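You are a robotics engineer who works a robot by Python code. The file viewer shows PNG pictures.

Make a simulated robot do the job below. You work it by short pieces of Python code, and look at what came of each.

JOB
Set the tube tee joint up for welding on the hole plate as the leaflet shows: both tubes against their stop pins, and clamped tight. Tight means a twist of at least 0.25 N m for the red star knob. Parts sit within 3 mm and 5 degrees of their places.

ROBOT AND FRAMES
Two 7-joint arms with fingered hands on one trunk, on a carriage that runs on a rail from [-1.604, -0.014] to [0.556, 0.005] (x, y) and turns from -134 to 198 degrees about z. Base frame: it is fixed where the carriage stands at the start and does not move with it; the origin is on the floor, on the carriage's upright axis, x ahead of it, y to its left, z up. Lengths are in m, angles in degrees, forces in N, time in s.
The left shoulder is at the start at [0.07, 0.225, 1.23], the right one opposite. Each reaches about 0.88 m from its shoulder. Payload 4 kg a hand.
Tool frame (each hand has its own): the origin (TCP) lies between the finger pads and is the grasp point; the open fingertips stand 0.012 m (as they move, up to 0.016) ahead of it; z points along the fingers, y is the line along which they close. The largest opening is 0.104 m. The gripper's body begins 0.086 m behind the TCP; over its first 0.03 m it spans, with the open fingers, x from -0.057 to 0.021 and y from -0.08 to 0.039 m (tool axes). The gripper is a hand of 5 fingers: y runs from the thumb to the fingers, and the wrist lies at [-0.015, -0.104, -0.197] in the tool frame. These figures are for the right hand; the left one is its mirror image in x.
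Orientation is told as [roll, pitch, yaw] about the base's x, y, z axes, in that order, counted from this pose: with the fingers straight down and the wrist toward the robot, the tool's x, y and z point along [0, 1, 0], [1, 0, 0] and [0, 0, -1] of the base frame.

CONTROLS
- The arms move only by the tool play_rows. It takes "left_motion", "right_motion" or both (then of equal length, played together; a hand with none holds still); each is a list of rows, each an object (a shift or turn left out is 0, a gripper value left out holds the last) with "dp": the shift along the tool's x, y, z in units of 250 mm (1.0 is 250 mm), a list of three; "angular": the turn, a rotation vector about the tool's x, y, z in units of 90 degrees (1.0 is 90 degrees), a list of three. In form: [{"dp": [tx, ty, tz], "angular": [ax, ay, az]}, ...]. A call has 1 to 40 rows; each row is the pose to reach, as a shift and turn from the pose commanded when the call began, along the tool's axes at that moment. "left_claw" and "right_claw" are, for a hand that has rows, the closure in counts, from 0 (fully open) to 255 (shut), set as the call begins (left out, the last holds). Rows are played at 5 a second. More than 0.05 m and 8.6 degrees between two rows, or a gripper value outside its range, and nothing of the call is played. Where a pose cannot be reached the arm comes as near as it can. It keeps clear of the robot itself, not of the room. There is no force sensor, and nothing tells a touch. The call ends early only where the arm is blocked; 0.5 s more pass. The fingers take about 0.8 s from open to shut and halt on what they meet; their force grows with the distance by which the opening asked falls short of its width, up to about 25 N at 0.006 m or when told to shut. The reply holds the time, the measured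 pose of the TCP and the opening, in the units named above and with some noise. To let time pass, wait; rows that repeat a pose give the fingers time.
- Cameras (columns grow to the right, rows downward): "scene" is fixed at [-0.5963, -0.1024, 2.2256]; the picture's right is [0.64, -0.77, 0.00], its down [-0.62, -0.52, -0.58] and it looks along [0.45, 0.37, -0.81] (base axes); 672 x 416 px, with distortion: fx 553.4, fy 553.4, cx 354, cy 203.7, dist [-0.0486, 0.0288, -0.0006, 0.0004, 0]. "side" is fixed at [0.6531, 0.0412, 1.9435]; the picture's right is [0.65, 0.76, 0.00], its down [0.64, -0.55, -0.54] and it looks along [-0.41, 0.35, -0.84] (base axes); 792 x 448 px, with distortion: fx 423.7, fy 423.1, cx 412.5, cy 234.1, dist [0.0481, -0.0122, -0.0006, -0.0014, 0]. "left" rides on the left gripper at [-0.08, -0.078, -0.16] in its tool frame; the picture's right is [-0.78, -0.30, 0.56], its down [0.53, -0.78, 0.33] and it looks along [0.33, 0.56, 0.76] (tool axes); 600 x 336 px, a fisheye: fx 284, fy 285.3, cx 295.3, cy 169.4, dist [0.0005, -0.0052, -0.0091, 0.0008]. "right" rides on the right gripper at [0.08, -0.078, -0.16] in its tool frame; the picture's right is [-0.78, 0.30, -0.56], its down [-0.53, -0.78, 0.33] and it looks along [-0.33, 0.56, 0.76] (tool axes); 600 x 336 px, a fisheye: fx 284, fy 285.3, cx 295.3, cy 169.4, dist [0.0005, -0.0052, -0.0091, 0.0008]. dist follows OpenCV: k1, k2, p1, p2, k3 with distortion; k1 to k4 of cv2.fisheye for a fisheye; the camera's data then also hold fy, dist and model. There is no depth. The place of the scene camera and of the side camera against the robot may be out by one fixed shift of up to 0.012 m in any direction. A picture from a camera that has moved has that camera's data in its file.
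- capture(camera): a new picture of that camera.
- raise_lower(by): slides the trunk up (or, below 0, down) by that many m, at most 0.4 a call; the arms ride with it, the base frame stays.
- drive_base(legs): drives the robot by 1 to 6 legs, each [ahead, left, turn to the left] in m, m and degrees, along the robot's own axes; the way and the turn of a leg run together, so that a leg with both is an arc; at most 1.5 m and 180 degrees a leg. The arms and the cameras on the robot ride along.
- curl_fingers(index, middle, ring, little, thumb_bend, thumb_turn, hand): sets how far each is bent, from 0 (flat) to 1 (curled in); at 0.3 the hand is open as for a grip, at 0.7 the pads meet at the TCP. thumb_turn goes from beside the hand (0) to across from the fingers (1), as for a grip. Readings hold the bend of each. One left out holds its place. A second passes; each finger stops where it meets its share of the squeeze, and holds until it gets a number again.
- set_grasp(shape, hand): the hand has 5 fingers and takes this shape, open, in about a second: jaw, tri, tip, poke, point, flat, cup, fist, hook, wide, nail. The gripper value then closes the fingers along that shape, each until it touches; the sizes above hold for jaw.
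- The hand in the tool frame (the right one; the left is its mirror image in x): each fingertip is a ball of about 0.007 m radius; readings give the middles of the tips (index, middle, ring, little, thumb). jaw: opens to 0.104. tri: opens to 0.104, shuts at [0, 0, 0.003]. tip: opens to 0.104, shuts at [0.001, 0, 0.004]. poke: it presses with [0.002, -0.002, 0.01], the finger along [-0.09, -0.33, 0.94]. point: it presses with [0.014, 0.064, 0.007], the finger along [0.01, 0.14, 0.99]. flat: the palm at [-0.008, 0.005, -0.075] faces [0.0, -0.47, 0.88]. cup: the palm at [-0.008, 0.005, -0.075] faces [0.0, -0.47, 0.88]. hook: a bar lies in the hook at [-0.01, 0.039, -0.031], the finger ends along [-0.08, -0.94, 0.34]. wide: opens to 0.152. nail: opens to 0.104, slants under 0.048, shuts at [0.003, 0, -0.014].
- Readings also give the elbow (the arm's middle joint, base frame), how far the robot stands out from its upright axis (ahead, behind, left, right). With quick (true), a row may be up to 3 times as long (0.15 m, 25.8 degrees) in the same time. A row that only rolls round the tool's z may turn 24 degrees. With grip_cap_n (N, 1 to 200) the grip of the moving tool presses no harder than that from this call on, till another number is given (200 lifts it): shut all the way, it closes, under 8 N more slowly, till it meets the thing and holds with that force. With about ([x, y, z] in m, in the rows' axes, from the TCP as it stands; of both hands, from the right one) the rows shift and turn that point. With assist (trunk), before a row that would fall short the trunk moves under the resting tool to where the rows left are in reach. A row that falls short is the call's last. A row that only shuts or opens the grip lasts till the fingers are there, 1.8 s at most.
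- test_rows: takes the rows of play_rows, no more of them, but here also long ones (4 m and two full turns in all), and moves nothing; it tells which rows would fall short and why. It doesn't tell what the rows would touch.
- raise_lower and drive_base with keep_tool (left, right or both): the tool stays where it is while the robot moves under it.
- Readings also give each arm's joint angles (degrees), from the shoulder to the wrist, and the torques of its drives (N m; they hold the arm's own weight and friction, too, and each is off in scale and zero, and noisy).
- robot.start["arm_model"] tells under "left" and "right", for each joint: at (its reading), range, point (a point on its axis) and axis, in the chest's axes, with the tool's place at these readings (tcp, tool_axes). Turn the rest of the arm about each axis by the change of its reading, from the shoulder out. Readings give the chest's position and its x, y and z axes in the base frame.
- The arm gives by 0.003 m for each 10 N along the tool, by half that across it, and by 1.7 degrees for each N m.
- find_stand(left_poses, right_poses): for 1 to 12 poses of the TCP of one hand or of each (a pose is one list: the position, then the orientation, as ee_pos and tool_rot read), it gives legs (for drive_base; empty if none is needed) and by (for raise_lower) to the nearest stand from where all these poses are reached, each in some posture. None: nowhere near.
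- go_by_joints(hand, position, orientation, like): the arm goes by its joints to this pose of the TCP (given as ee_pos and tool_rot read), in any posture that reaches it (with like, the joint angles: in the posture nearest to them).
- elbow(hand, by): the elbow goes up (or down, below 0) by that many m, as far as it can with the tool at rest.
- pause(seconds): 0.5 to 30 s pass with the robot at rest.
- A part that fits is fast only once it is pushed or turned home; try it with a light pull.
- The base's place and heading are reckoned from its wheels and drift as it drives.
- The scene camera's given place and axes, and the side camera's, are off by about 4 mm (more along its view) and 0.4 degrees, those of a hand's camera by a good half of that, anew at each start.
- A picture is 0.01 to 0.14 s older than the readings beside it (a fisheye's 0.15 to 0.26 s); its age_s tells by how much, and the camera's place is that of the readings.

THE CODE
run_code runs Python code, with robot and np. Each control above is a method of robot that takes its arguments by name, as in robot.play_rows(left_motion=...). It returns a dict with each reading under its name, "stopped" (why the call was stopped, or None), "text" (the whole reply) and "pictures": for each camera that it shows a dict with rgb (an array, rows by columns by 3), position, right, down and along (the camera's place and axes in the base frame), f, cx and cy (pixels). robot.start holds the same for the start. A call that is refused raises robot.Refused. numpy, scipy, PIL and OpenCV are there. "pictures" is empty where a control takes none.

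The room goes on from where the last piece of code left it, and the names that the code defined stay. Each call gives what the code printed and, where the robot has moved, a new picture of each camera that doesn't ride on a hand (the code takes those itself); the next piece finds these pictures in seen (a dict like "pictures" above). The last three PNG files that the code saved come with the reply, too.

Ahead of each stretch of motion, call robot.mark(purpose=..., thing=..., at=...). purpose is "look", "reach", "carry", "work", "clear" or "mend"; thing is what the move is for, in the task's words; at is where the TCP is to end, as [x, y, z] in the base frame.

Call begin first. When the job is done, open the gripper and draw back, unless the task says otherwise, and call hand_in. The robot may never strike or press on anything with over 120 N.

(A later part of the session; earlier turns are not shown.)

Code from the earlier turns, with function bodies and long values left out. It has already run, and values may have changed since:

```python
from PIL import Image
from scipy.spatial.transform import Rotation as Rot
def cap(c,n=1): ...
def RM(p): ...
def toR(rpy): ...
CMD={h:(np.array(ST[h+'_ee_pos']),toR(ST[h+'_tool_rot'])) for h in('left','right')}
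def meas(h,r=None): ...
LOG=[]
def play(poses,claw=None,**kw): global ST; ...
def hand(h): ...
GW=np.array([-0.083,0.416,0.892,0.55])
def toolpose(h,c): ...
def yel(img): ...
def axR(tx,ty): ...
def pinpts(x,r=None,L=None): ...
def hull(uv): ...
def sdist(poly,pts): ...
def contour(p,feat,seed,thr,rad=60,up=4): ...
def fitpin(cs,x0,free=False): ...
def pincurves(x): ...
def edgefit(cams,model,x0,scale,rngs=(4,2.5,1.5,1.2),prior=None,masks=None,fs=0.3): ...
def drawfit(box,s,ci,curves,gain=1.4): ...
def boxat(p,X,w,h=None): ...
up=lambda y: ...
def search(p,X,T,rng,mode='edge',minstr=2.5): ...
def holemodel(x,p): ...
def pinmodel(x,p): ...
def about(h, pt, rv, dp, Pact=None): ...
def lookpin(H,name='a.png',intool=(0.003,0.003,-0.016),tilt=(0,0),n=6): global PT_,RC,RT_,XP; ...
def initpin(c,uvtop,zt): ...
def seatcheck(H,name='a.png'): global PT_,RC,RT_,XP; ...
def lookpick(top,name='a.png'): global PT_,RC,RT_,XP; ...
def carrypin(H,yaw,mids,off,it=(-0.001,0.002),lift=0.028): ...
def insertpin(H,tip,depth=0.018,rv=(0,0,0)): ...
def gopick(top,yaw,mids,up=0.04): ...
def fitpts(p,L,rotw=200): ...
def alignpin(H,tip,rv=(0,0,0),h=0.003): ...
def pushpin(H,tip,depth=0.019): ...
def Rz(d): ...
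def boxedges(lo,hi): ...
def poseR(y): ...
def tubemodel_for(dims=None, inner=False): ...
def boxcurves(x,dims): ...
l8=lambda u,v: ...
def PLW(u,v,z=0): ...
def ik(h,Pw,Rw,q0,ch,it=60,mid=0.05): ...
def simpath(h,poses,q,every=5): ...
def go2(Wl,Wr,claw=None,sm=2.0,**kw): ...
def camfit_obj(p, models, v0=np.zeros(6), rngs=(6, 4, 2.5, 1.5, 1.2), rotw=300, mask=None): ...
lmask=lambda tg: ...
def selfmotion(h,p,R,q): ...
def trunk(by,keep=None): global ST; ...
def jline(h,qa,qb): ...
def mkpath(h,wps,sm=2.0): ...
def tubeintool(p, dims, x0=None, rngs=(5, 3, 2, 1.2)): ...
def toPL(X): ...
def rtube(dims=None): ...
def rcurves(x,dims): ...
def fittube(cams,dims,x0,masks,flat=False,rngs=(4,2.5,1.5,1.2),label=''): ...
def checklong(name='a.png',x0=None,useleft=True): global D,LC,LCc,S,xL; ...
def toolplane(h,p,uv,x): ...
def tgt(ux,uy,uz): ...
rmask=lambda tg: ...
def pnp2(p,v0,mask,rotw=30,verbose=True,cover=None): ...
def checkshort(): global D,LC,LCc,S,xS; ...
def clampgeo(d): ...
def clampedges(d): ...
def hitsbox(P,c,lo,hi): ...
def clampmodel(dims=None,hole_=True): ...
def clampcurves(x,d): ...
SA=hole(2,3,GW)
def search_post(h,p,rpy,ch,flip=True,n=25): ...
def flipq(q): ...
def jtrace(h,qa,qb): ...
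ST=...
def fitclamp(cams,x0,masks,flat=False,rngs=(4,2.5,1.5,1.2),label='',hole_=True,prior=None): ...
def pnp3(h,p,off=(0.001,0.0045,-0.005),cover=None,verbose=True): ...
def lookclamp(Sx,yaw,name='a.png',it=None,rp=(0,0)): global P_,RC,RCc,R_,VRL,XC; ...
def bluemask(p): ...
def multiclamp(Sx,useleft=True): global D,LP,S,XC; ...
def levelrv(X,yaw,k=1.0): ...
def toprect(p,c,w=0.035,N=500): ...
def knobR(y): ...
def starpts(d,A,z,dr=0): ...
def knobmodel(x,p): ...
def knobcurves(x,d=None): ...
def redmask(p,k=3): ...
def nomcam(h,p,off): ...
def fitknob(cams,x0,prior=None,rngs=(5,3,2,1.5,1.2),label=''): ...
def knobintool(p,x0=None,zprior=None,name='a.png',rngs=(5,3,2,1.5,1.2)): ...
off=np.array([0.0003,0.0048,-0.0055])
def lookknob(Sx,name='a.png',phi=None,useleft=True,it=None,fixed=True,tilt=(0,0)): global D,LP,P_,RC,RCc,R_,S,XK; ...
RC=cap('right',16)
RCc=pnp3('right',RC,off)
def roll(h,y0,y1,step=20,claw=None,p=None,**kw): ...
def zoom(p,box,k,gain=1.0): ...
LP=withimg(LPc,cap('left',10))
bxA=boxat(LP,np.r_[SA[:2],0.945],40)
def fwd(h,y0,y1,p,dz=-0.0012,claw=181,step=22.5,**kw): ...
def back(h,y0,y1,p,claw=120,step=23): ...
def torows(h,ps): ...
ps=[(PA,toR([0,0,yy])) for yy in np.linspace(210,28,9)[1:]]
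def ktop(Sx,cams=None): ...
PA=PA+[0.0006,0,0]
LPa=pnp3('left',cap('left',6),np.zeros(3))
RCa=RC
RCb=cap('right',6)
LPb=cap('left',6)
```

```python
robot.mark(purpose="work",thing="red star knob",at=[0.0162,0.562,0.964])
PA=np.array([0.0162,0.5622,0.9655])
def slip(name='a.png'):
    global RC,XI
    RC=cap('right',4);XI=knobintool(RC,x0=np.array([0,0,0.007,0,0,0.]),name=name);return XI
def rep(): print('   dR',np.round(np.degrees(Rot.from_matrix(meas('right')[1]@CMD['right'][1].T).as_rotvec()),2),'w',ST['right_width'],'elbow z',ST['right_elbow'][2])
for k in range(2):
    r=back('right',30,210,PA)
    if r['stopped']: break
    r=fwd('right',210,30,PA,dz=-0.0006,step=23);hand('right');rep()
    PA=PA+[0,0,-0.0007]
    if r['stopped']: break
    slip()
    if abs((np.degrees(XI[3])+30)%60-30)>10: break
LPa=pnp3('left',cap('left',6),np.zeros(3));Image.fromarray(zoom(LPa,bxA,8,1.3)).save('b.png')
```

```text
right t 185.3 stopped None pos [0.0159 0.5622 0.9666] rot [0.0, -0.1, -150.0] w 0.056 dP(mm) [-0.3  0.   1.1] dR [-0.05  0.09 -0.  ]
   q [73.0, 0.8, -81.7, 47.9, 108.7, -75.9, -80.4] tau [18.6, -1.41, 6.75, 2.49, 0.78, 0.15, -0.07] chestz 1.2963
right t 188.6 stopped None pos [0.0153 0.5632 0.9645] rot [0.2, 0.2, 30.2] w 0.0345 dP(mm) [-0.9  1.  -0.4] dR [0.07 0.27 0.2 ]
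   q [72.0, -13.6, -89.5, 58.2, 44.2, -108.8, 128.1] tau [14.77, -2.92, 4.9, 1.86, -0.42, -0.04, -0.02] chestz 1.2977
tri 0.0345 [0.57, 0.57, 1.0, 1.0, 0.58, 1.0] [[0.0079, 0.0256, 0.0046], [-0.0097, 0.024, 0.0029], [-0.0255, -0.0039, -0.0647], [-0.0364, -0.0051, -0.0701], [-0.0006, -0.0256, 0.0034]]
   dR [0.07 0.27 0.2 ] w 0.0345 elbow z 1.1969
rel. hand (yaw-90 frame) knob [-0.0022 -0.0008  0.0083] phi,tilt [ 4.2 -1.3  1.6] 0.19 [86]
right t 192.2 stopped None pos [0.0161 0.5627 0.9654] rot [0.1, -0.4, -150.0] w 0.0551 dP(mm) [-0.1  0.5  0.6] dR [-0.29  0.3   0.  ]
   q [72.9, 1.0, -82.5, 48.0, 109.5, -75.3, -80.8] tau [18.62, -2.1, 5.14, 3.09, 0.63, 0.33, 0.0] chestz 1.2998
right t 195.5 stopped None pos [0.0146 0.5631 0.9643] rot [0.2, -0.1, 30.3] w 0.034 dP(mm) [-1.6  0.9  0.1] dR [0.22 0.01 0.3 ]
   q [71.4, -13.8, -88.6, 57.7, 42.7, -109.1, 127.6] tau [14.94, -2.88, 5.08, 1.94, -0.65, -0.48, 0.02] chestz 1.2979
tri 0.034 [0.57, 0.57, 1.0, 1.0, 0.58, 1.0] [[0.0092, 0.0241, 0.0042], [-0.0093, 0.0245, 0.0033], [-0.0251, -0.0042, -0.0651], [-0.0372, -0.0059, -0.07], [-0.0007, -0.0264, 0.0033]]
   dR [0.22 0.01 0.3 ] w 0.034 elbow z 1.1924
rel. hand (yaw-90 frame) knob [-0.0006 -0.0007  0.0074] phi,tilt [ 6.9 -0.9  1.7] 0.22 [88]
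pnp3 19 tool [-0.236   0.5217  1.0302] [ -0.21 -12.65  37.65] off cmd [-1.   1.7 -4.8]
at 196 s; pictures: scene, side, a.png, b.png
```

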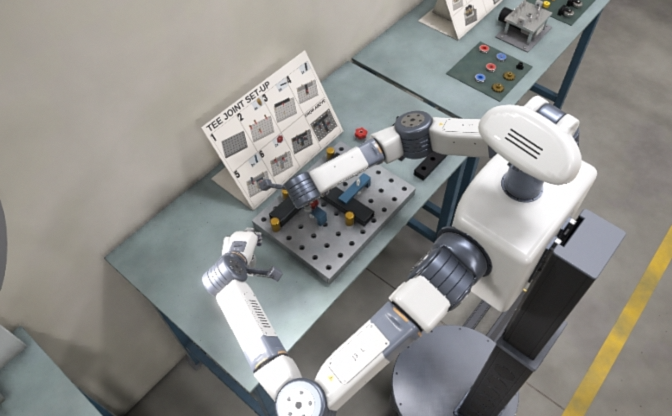

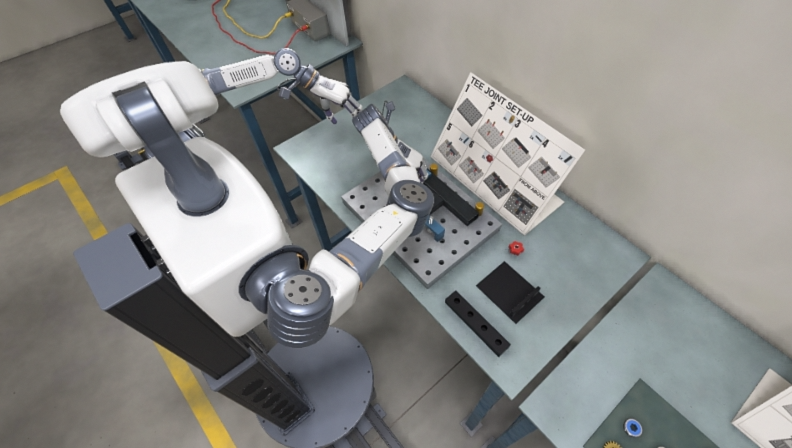

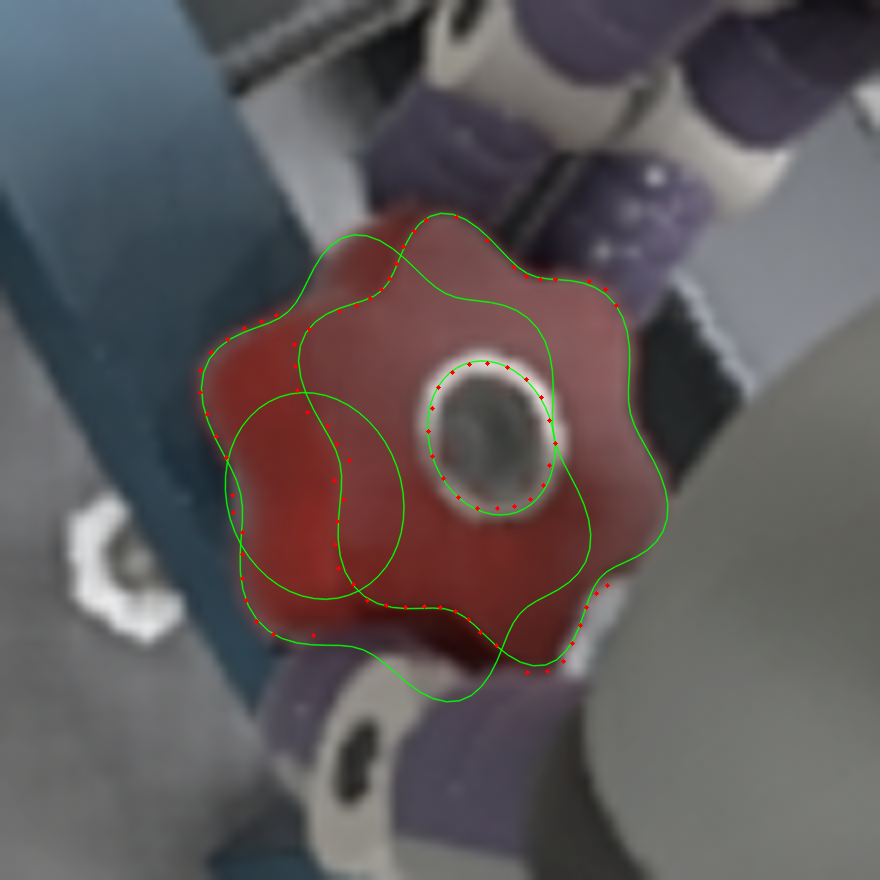

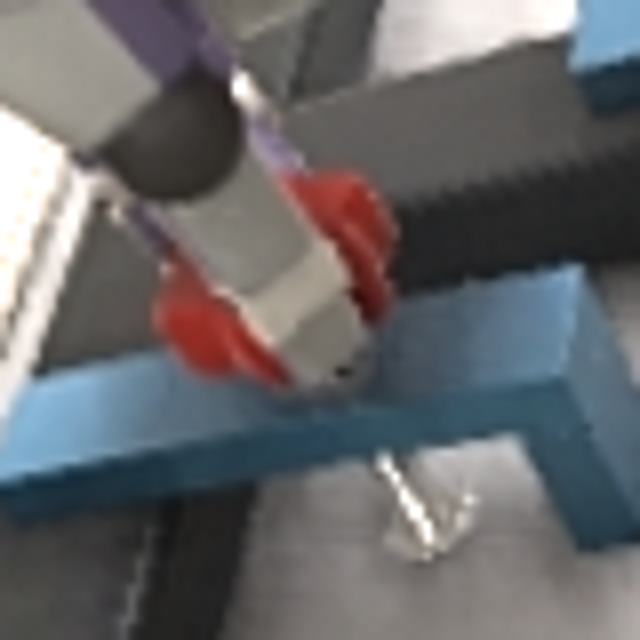

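```python
robot.mark(purpose="work",thing="red star knob",at=[0.0162,0.562,0.963])
r=back('right',30,210,PA)
r=fwd('right',210,30,PA,dz=-0.0006,step=23);hand('right');rep()
PA=PA+[0,0,-0.0007]
slip('b.png')
if abs((np.degrees(XI[3])+30)%60-30)<12:
    r=back('right',30,212,PA)
    b=lookknob(SA,'a.png',useleft=False);x=ktop(SA)
```

```text
right t 199.2 stopped None pos [0.0156 0.5623 0.9626] rot [0.1, -0.1, -149.7] w 0.0552 dP(mm) [-0.6  0.1 -1.5] dR [-0.14  0.04  0.3 ]
   q [72.4, 1.0, -81.4, 48.2, 108.2, -75.8, -80.6] tau [18.45, -2.26, 6.31, 2.43, 0.65, 0.37, -0.06] chestz 1.2988
right t 202.5 stopped None pos [0.0154 0.5631 0.9634] rot [0.4, 0.0, 30.1] w 0.0337 dP(mm) [-0.8  0.9 -0.1] dR [0.35 0.2  0.1 ]
   q [71.1, -13.7, -88.9, 57.8, 42.8, -108.8, 127.8] tau [16.05, -2.76, 4.8, 2.05, -0.25, -0.64, -0.13] chestz 1.2994
tri 0.0337 [0.57, 0.57, 1.0, 1.0, 0.56, 1.0] [[0.0089, 0.0239, 0.0041], [-0.0072, 0.0245, 0.0044], [-0.0257, -0.0043, -0.0665], [-0.0371, -0.0053, -0.07], [-0.0007, -0.0259, 0.0029]]
   dR [0.35 0.2  0.1 ] w 0.0337 elbow z 1.1961
rel. hand (yaw-90 frame) knob [-0.0013 -0.0007  0.0077] phi,tilt [ 6.6 -1.3  3.1] 0.18 [89]
right t 206.2 stopped None pos [0.0161 0.5628 0.9615] rot [-0.1, -0.3, -147.7] w 0.0551 dP(mm) [-0.1  0.6 -1.9] dR [-0.07  0.31  0.3 ]
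   q [73.0, -0.4, -82.8, 45.3, 110.2, -76.8, -83.9] tau [18.3, -2.35, 5.67, 2.8, 0.7, 0.24, -0.01] chestz 1.2992
pnp3 14 tool [0.0131 0.5678 0.9561] [  -0.01   -0.27 -147.93] off cmd [-3.1  5.6 -7.3]
hand knob [0.0167 0.5667 0.9652] phi,tilt [-233.7   -0.2    0. ] 0.19 [105]
multi knob [0.0166 0.5667 0.965 ] phi,tilt [-233.7   -0.2    0.2] 0.22 [106, 6, 21]
in tool [ 0.0028 -0.0023 -0.0089] hub bottom - stud top mm [  0.9  -0.4 -22.5] top over plate 73.0
  on axis: top over plate 71.57 phi mod60 6.0 0.31 [105]
at 206 s; pictures: scene, side, b.png, a.png
```

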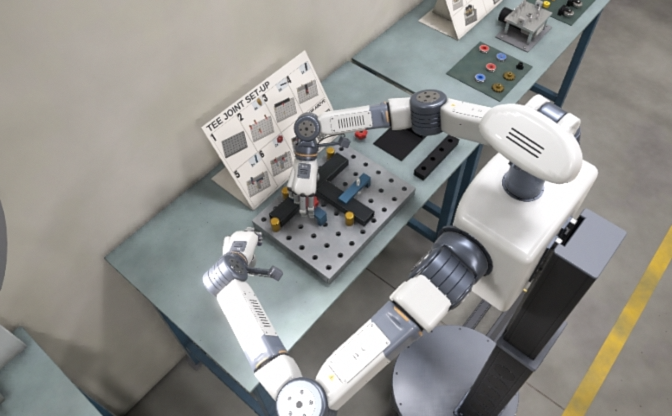

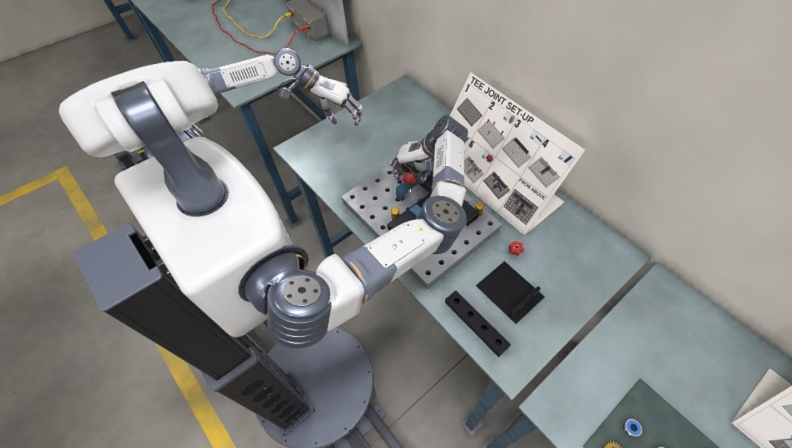

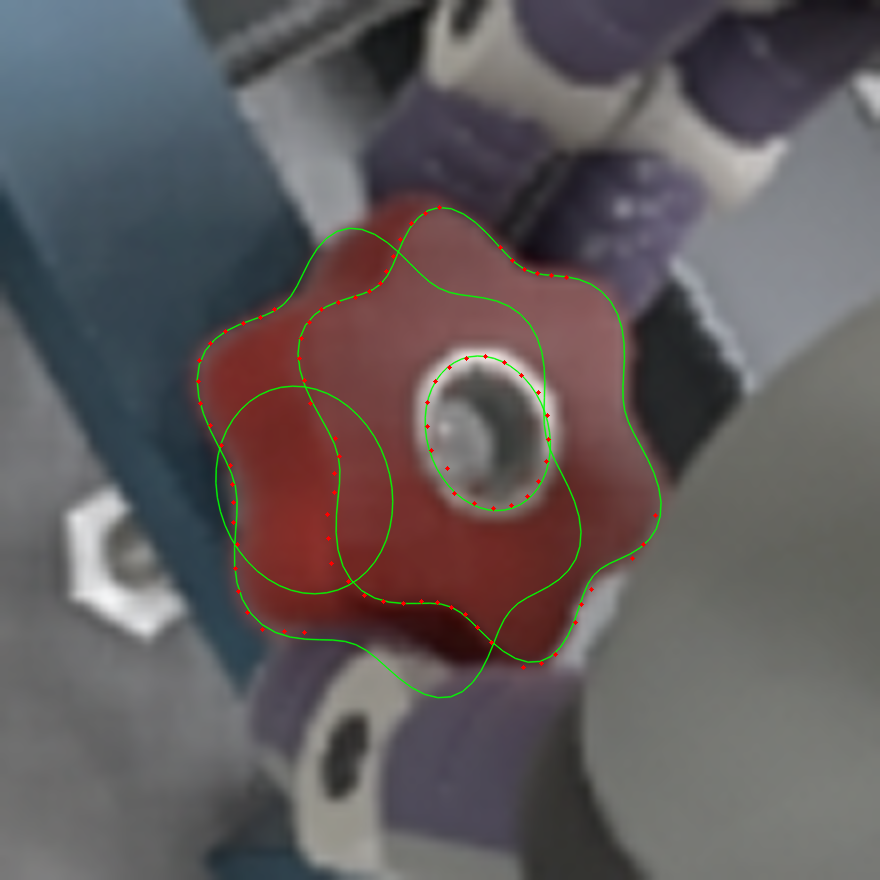

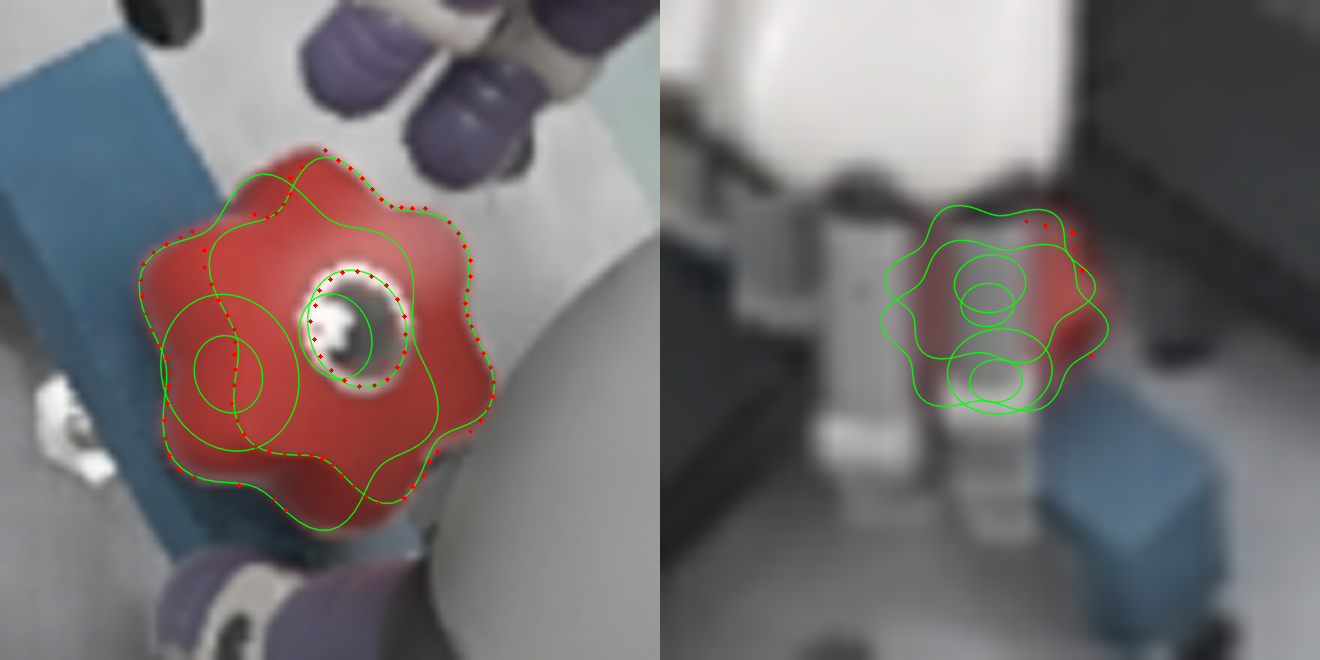

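```python
robot.mark(purpose="work",thing="red star knob",at=[0.0162,0.562,0.963])
PA=PA+[0.0006,0,0.0005]
def lag(): return np.degrees(Rot.from_matrix(meas('right')[1]@CMD['right'][1].T).as_rotvec())[2]
def sl(): 
    slip('b.png');return (np.degrees(XI[3])+20)%60-20
r=fwd('right',214,150,PA,dz=-0.0004,step=20);hand('right');rep();s0=sl()
for y0,y1 in ((150,90),(90,30)):
    if lag()>0.65 or sl()>s0+5 or r['stopped']: break
    r=roll('right',y0,y1,20);hand('right');rep()
print(sl())
```

```text
right t 208.0 stopped None pos [0.0163 0.5638 0.9613] rot [-0.1, 0.1, 149.9] w 0.0335 dP(mm) [-0.5  1.6 -2.2] dR [ 0.04 -0.14 -0.1 ]
   q [73.8, 15.3, -91.7, 82.8, 68.2, -45.8, 11.3] tau [17.48, -0.78, 8.96, 2.63, -0.12, 1.46, -0.17] chestz 1.3014
tri 0.0335 [0.57, 0.57, 1.0, 1.0, 0.56, 1.0] [[0.009, 0.024, 0.0043], [-0.0094, 0.0238, 0.0028], [-0.0247, -0.0056, -0.0647], [-0.0373, -0.0054, -0.0705], [0.0003, -0.0254, 0.0032]]
   dR [ 0.04 -0.14 -0.1 ] w 0.0335 elbow z 1.2087
rel. hand (yaw-90 frame) knob [-0.001   0.001   0.0064] phi,tilt [ 4.7  0.6 -0.2] 0.24 [109]
rel. hand (yaw-90 frame) knob [-0.001   0.001   0.0063] phi,tilt [ 4.7  0.7 -0.3] 0.2 [109]
right t 209.3 stopped None pos [0.0162 0.5635 0.9617] rot [0.1, -0.1, 89.9] w 0.0339 dP(mm) [-0.6  1.3 -1.8] dR [ 0.1  0.1 -0.1]
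   q [64.4, 5.3, -82.8, 86.6, 28.0, -85.4, 79.1] tau [17.66, -2.27, 7.2, 2.82, -1.11, 0.04, -0.07] chestz 1.2982
tri 0.0339 [0.57, 0.57, 1.0, 1.0, 0.56, 1.0] [[0.009, 0.024, 0.0043], [-0.0091, 0.0237, 0.0033], [-0.0259, -0.0048, -0.0643], [-0.0373, -0.0054, -0.0705], [-0.0001, -0.0254, 0.003]]
   dR [ 0.1  0.1 -0.1] w 0.0339 elbow z 1.1529
rel. hand (yaw-90 frame) knob [-0.0015 -0.0002  0.0069] phi,tilt [ 6.2 -0.1  1.2] 0.19 [101]
right t 211.2 stopped None pos [0.0141 0.5638 0.9617] rot [0.1, -0.1, 30.0] w 0.0336 dP(mm) [-2.7  1.6 -1.8] dR [ 0.14 -0.04  0.  ]
   q [71.1, -13.8, -89.1, 57.6, 42.9, -108.8, 127.8] tau [18.91, -2.18, 6.66, 2.68, -1.51, -0.52, 0.1] chestz 1.2998
tri 0.0336 [0.57, 0.57, 1.0, 1.0, 0.57, 1.0] [[0.009, 0.024, 0.0043], [-0.0091, 0.0237, 0.0033], [-0.0259, -0.0048, -0.0643], [-0.0373, -0.0054, -0.0705], [-0.0001, -0.0254, 0.003]]
   dR [ 0.14 -0.04  0.  ] w 0.0336 elbow z 1.1977
rel. hand (yaw-90 frame) knob [-0.0018 -0.0007  0.0075] phi,tilt [ 5.  -0.8 -0.9] 0.19 [83]
4.9966255213515005
at 211 s; pictures: scene, side, b.png
```

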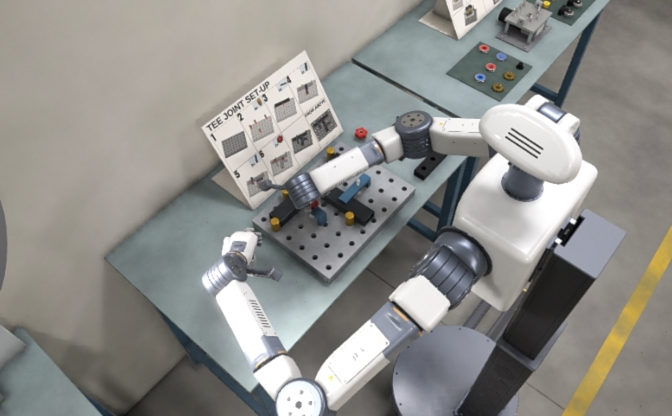

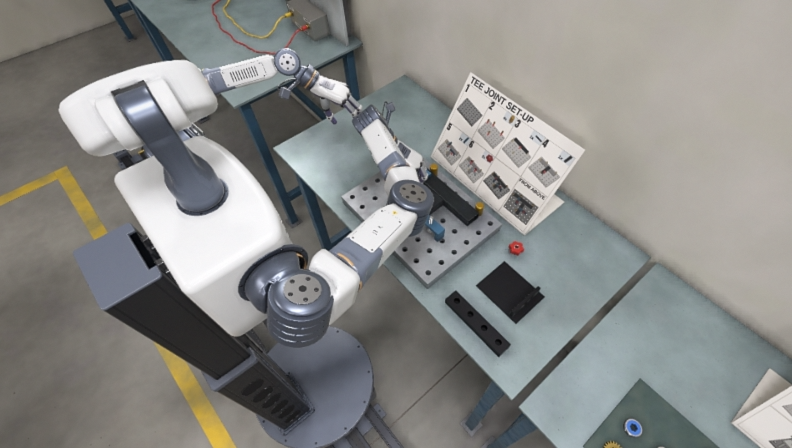

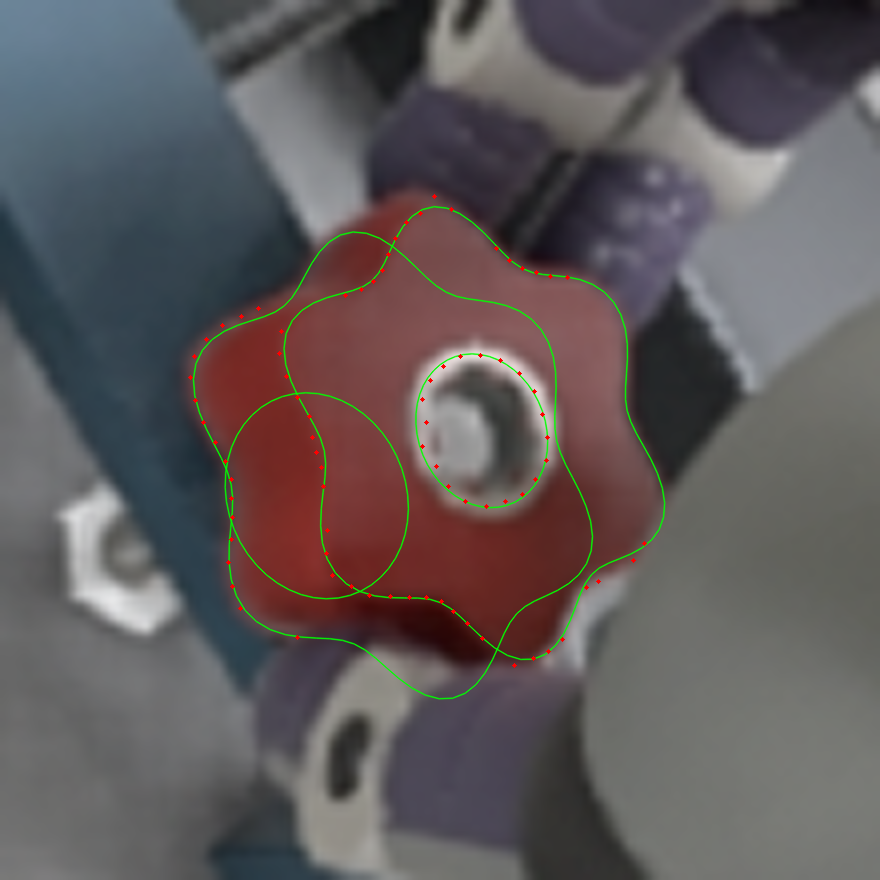

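```python
robot.mark(purpose="work",thing="red star knob",at=[0.0164,0.562,0.962])
PA=PA+[-0.0004,0,-0.0018]
r=back('right',30,214,PA)
r=fwd('right',214,150,PA,dz=-0.0004,step=20);hand('right');rep();s0=sl()
for y0,y1 in ((150,90),(90,30)):
    if lag()>0.65 or s0>11 or r['stopped']: break
    r=roll('right',y0,y1,20);hand('right');rep();s0=sl()
print(s0)
```

```text
right t 214.7 stopped None pos [0.0145 0.5642 0.9612] rot [-0.2, 0.1, -146.3] w 0.0547 dP(mm) [-1.9  2.  -0.9] dR [ 0.22  0.03 -0.3 ]
   q [72.8, -1.1, -81.8, 44.2, 108.9, -78.4, -85.4] tau [18.28, -2.21, 5.34, 2.34, 0.64, 0.17, -0.08] chestz 1.2987
right t 217.0 stopped None pos [0.0163 0.5629 0.9616] rot [0.1, -0.1, 150.0] w 0.0342 dP(mm) [-0.1  0.7 -0.1] dR [-0.04  0.14  0.  ]
   q [72.7, 15.4, -89.9, 82.8, 67.7, -47.0, 10.5] tau [17.48, -1.94, 8.07, 2.55, -0.16, 1.26, -0.02] chestz 1.299
tri 0.0342 [0.56, 0.57, 1.0, 1.0, 0.58, 1.0] [[0.009, 0.0239, 0.0043], [-0.0086, 0.0248, 0.0043], [-0.0252, -0.0043, -0.0657], [-0.0374, -0.0063, -0.0704], [-0.001, -0.0262, 0.0026]]
   dR [-0.04  0.14  0.  ] w 0.0342 elbow z 1.1998
rel. hand (yaw-90 frame) knob [-0.0008  0.0006  0.0063] phi,tilt [ 4.   0.5 -0.6] 0.25 [104]
right t 218.6 stopped None pos [0.0162 0.5624 0.9614] rot [-0.1, -0.3, 90.2] w 0.0342 dP(mm) [-0.2  0.2 -0.3] dR [ 0.3 -0.1  0.2]
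   q [64.8, 5.5, -83.8, 86.7, 28.1, -84.7, 79.8] tau [16.85, -1.12, 7.91, 3.23, -1.0, 0.13, -0.09] chestz 1.299
tri 0.0342 [0.56, 0.57, 1.0, 1.0, 0.56, 1.0] [[0.0094, 0.0254, 0.0044], [-0.0098, 0.0251, 0.0047], [-0.0252, -0.0043, -0.0657], [-0.0366, -0.0042, -0.0709], [-0.0005, -0.0251, 0.0032]]
   dR [ 0.3 -0.1  0.2] w 0.0342 elbow z 1.1545
rel. hand (yaw-90 frame) knob [-0.0012  0.0008  0.0064] phi,tilt [3.6 0.4 1.2] 0.2 [110]
right t 219.8 stopped None pos [0.0156 0.5626 0.9601] rot [0.2, -0.2, 30.0] w 0.0338 dP(mm) [-0.8  0.4 -1.6] dR [ 0.27 -0.07  0.  ]
   q [71.1, -13.8, -89.2, 57.8, 43.1, -109.0, 128.2] tau [14.85, -0.83, 5.06, 2.26, -0.38, -1.84, -0.24] chestz 1.2987
tri 0.0338 [0.56, 0.57, 1.0, 1.0, 0.56, 1.0] [[0.0094, 0.0254, 0.0044], [-0.0092, 0.0242, 0.0032], [-0.0252, -0.0043, -0.0657], [-0.0366, -0.0042, -0.0709], [-0.0005, -0.0251, 0.0032]]
   dR [ 0.27 -0.07  0.  ] w 0.0338 elbow z 1.1945
rel. hand (yaw-90 frame) knob [-0.0022 -0.0001  0.0076] phi,tilt [ 3.  -0.5 -0.9] 0.28 [76]
3.029181081625971
at 220 s; pictures: scene, side, b.png
```

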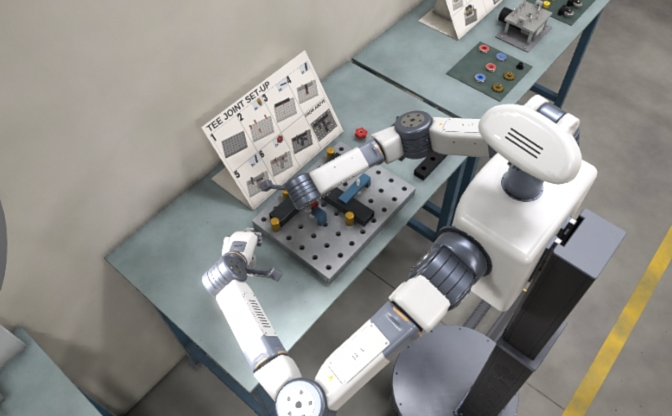

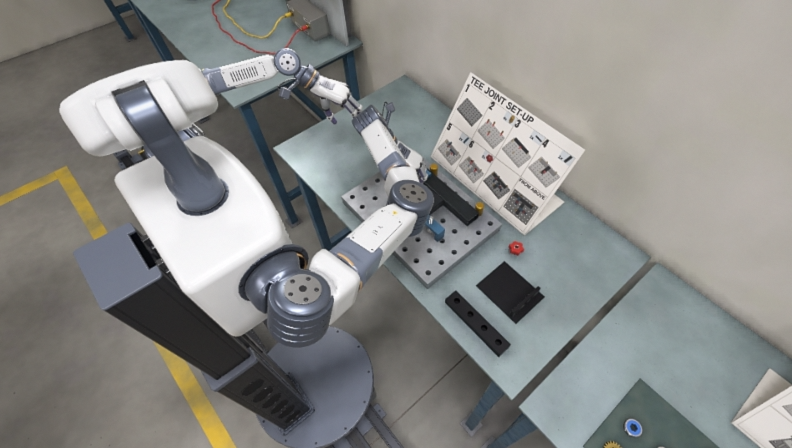

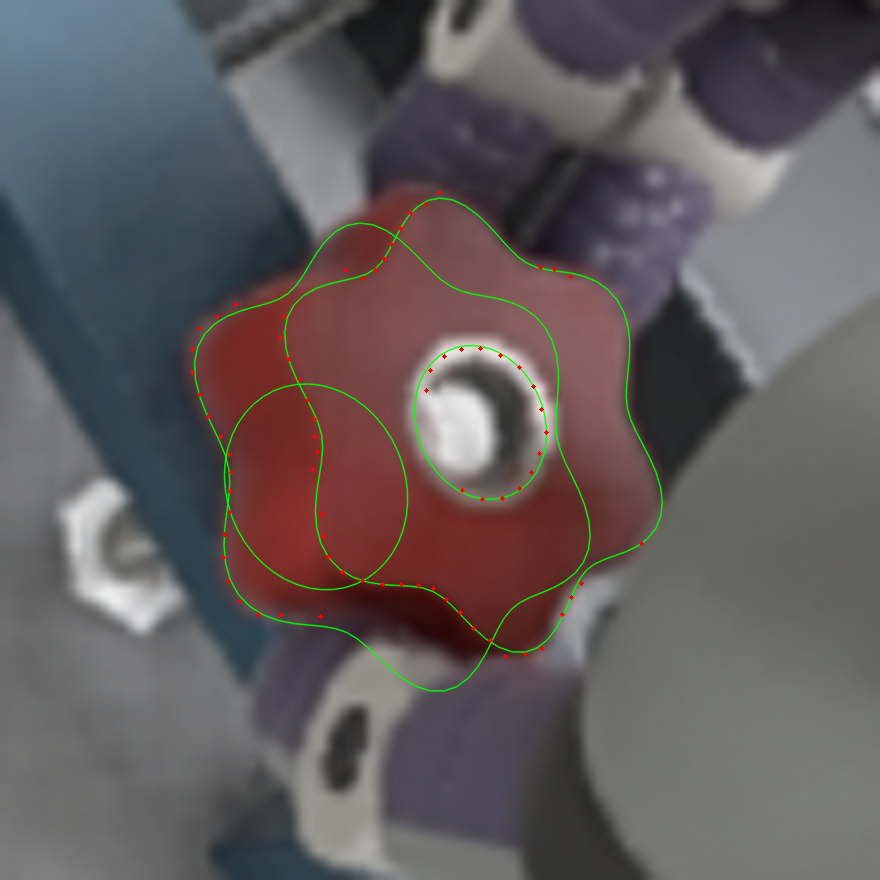

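```python
robot.mark(purpose="work",thing="red star knob",at=[0.0164,0.562,0.961])
PA=PA+[0,0,-0.0008]
r=back('right',30,212,PA)
b=lookknob(SA,'a.png',useleft=False);x=ktop(SA)
r=fwd('right',212,150,PA,dz=-0.0004,step=20);hand('right');rep();s0=sl()
for y0,y1 in ((150,90),):
    if lag()>0.65 or s0>9 or r['stopped']: break
    r=roll('right',y0,y1,20);hand('right');rep();s0=sl()
print(s0)
LPa=cap('left',8);Image.fromarray(zoom(LPa,bxA,12,1.3)).save('c.png')
```

```text
right t 223.2 stopped None pos [0.0162 0.5613 0.9604] rot [0.1, -0.6, -148.0] w 0.0554 dP(mm) [-0.2 -0.9 -0.9] dR [-0.4   0.46  0.  ]
   q [72.9, 0.3, -83.0, 46.3, 110.6, -76.5, -83.5] tau [18.68, -1.69, 5.38, 2.46, 0.74, 0.19, 0.01] chestz 1.2985
pnp3 14 tool [0.0152 0.5664 0.9559] [   0.16   -0.32 -149.53] off cmd [-1.2  4.2 -5.4]
hand knob [0.0167 0.5667 0.9634] phi,tilt [-237.2    0.2    0.1] 0.17 [98]
multi knob [0.0165 0.5667 0.9631] phi,tilt [-237.1    0.1    0.3] 0.2 [97, 6, 19]
in tool [ 0.0004 -0.0012 -0.0073] hub bottom - stud top mm [  0.7  -0.2 -24.4] top over plate 71.1
  on axis: top over plate 69.84 phi mod60 2.6 0.25 [100]
right t 225.4 stopped None pos [0.0148 0.5611 0.9605] rot [0.2, -0.5, 150.3] w 0.034 dP(mm) [-1.6 -1.1 -0.4] dR [0.08 0.53 0.3 ]
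   q [71.1, 15.7, -88.1, 83.2, 66.7, -47.5, 9.6] tau [18.11, 1.01, 8.27, 1.82, -0.4, 0.61, 0.03] chestz 1.3
tri 0.034 [0.57, 0.56, 1.0, 1.0, 0.58, 1.0] [[0.0084, 0.024, 0.0039], [-0.0093, 0.026, 0.0036], [-0.0256, -0.0043, -0.0641], [-0.0364, -0.0067, -0.0699], [-0.0012, -0.0256, 0.0024]]
   dR [0.08 0.53 0.3 ] w 0.034 elbow z 1.1944
rel. hand (yaw-90 frame) knob [0.0014 0.0007 0.0063] phi,tilt [ 7.6  0.6 -0.5] 0.17 [103]
right t 227.2 stopped None pos [0.018  0.5643 0.9595] rot [0.0, 0.1, 90.6] w 0.0338 dP(mm) [ 1.6  2.1 -1.4] dR [-0.1 -0.   0.6]
   q [64.8, 5.8, -83.5, 87.0, 28.5, -84.5, 79.1] tau [15.67, -4.59, 7.44, 4.64, -0.32, 0.37, 0.32] chestz 1.2973
tri 0.0338 [0.57, 0.58, 1.0, 1.0, 0.58, 1.0] [[0.0077, 0.0246, 0.004], [-0.0094, 0.0246, 0.0023], [-0.0251, -0.0049, -0.066], [-0.0364, -0.0067, -0.0699], [-0.0038, -0.0252, 0.0036]]
   dR [-0.1 -0.   0.6] w 0.0338 elbow z 1.1581
rel. hand (yaw-90 frame) knob [0.0002 0.0004 0.0042] phi,tilt [11.9 16.4 -5.5] 0.47 [54]
11.898442572827953
at 227 s; pictures: scene, side, a.png, b.png, c.png
```

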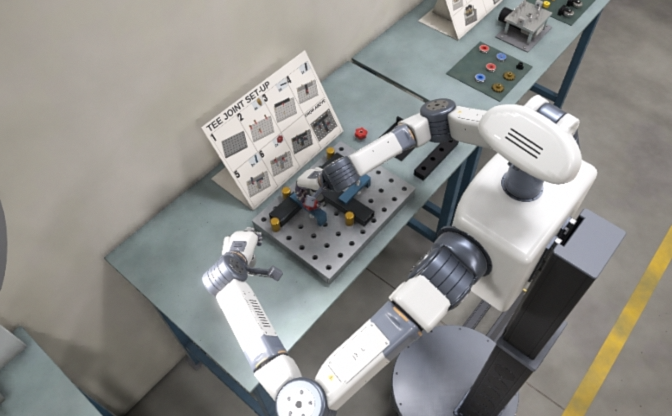

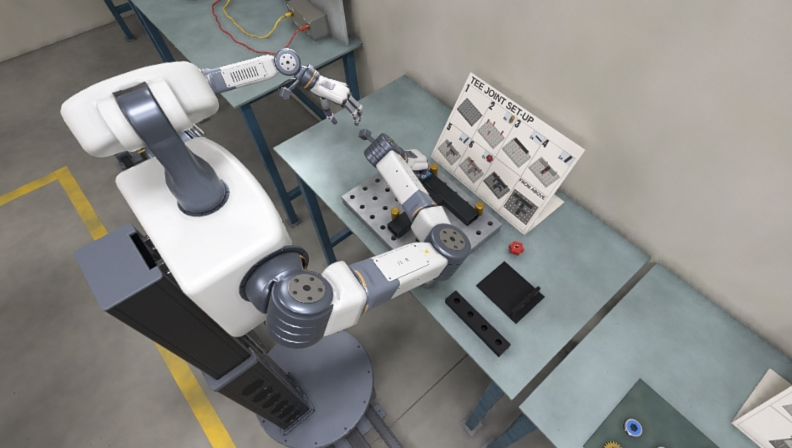

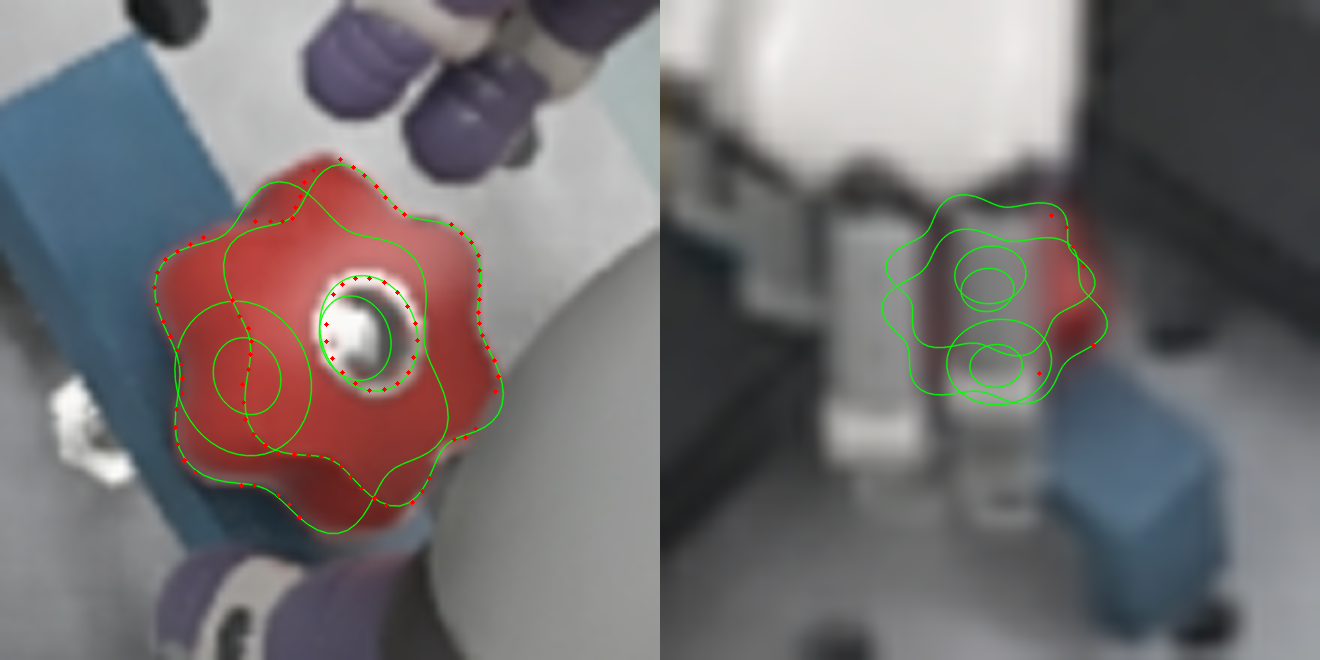

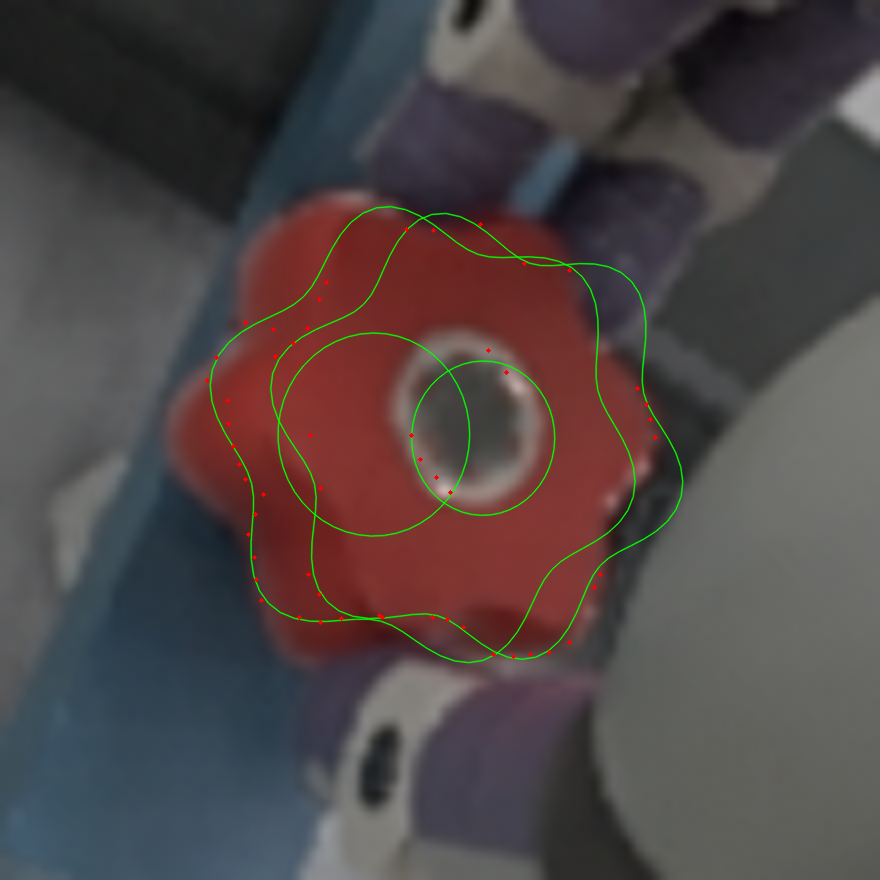

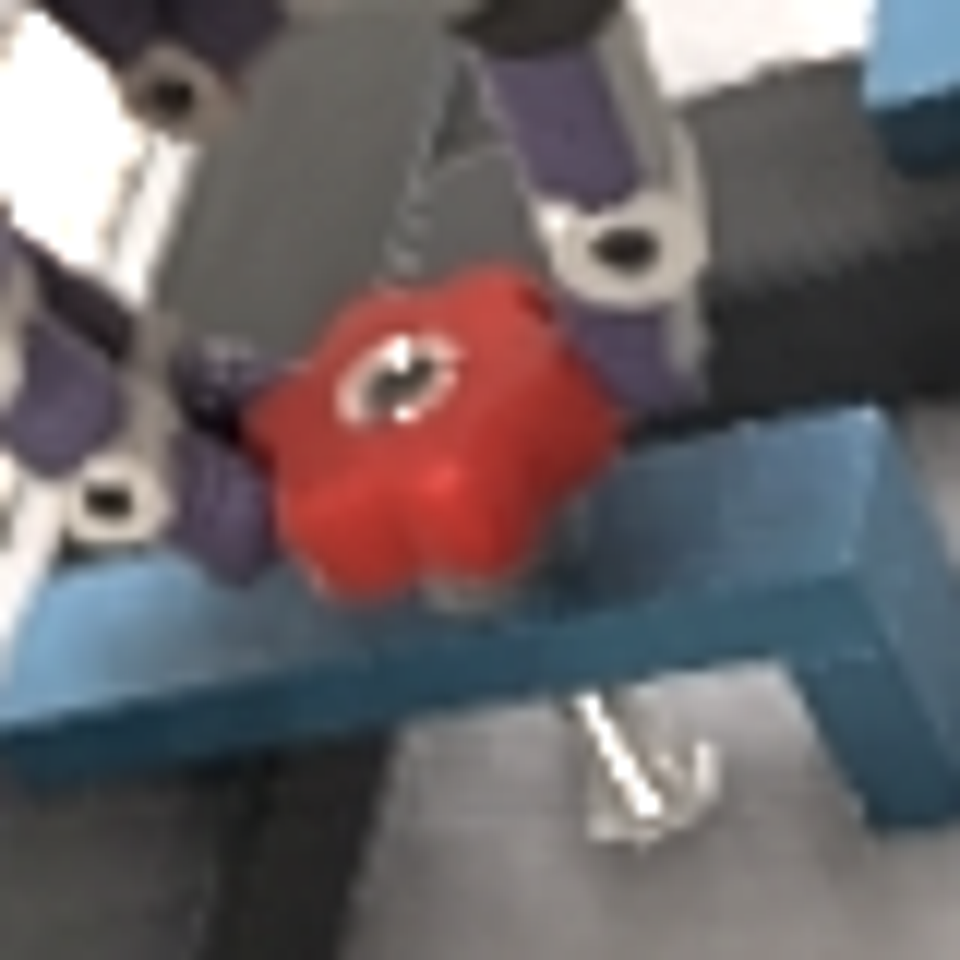

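```python
def jac(h,r):
    M=robot.start['arm_model'][h];q=np.radians(np.array(r[h+'_joint angles'])-M['at'])
    R=np.eye(3);t=np.zeros(3);ax=[];pt=[]
    for a,p,d in zip(np.array(M['axis']),np.array(M['point']),q):
        a=a/np.linalg.norm(a);ax.append(R@a);pt.append(R@p+t)
        Rj=Rot.from_rotvec(a*d).as_matrix();t=R@(p-Rj@p)+t;R=R@Rj
    tcp=R@np.array(M['tcp'])+t;C=np.array(r['chest axes']).T
    return np.array([np.r_[C@np.cross(a,tcp-p),C@a] for a,p in zip(ax,pt)])
def wrench(r,bases,h='right'):
    J=jac(h,r);d=np.array(r[h+'_joint torques'])-np.mean([b[h+'_joint torques'] for b in bases],0)
    sg=np.array([.7,.7,.6,.5,.15,.15,.07]);A=J/sg[:,None]
    pr=np.diag([1/30,1/30,1/30,1/.15,1/.15,1/5.])
    A2=np.vstack([A,pr]);w=np.linalg.lstsq(A2,np.r_[d/sg,np.zeros(6)],rcond=None)[0];sd=np.sqrt(np.diag(np.linalg.inv(A2.T@A2)))
    print('wrench by the hand F',w[:3].round(1),'M',w[3:].round(2),'sd Mz',sd[5].round(2));return w
def bases(yaw,tol=3,t0=170,t1=222): return [l for l in LOG if t0<l['t']<t1 and abs((l['right_tool_rot'][2]-yaw+180)%360-180)<tol and l['right_width']<0.04]
B=bases(90);print(len(B));w=wrench(ST,B)
w=wrench(LOG[-2],bases(150))
RC=cap('right',6);RCc=pnp3('right',RC,off);P_,R_=toolpose('right',RCc)
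XK=fitknob([RCc],np.r_[SA[:2],0.9625,np.radians(30),0,0]);x=ktop(SA)
Image.fromarray(drawfit((235,165,345,275),8,0,knobcurves(XK),gain=1.2)).save('a.png')
```

```text
2
wrench by the hand F [-3.2 -3.9  0.3] M [ 0.05 -0.03 -0.44] sd Mz 0.11
wrench by the hand F [ 4.4 -0.6  1.4] M [ 0.03 -0.02 -0.29] sd Mz 0.13
pnp3 9 tool [0.0187 0.5669 0.9551] [ 0.13  0.23 90.64] off cmd [ 2.3  4.7 -5.8]
 knob [0.015  0.5665 0.9628] phi,tilt [26.9 -1.  -0.2] 0.24 [115]
  on axis: top over plate 69.75 phi mod60 27.4 0.21 [113]
at 227 s; pictures: a.png
```

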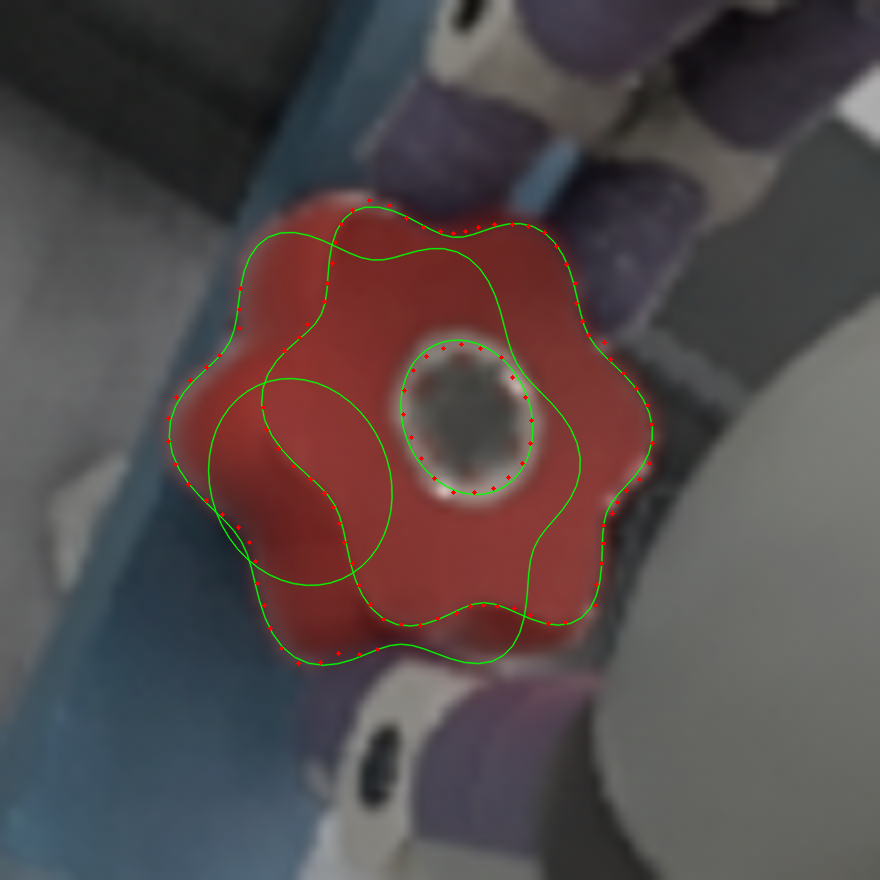

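```python
robot.mark(purpose="work",thing="red star knob",at=[0.0164,0.562,0.961])
r=roll('right',90,72,6,claw=200);hand('right');rep()
w=wrench(ST,B)
RC=cap('right',6);RCc=pnp3('right',RC,off);P_,R_=toolpose('right',RCc)
XK=fitknob([RCc],np.r_[SA[:2],0.9625,np.radians(18),0,0]);x=ktop(SA)
Image.fromarray(drawfit((235,165,345,275),8,0,knobcurves(XK),gain=1.2)).save('a.png')
```

```text
right t 228.3 stopped None pos [0.0167 0.5618 0.9598] rot [0.0, -0.1, 73.1] w 0.0309 dP(mm) [ 0.3 -0.4 -1.1] dR [ 0.1  -0.03  1.1 ]
   q [63.1, 0.2, -81.5, 81.8, 24.9, -95.9, 91.6] tau [15.72, -5.53, 6.93, 4.23, -0.67, 0.5, 0.43] chestz 1.2973
tri 0.0309 [0.56, 0.58, 1.0, 1.0, 0.58, 1.0] [[0.0103, 0.0251, 0.0039], [-0.0088, 0.0232, 0.003], [-0.0251, -0.0049, -0.066], [-0.0364, -0.0067, -0.0699], [-0.0042, -0.0238, 0.0023]]
   dR [ 0.1  -0.03  1.1 ] w 0.0309 elbow z 1.1467
wrench by the hand F [-4.8 -2.4 -0.5] M [ 0.13 -0.11 -0.58] sd Mz 0.11
pnp3 6 tool [0.0183 0.5656 0.9551] [ 0.02  0.09 73.24] off cmd [ 1.9  3.4 -5.8]
 knob [0.0153 0.5669 0.9621] phi,tilt [13.3  0.5  0.8] 0.2 [105]
  on axis: top over plate 69.74 phi mod60 12.9 0.21 [107]
at 228 s; pictures: scene, side, a.png
```

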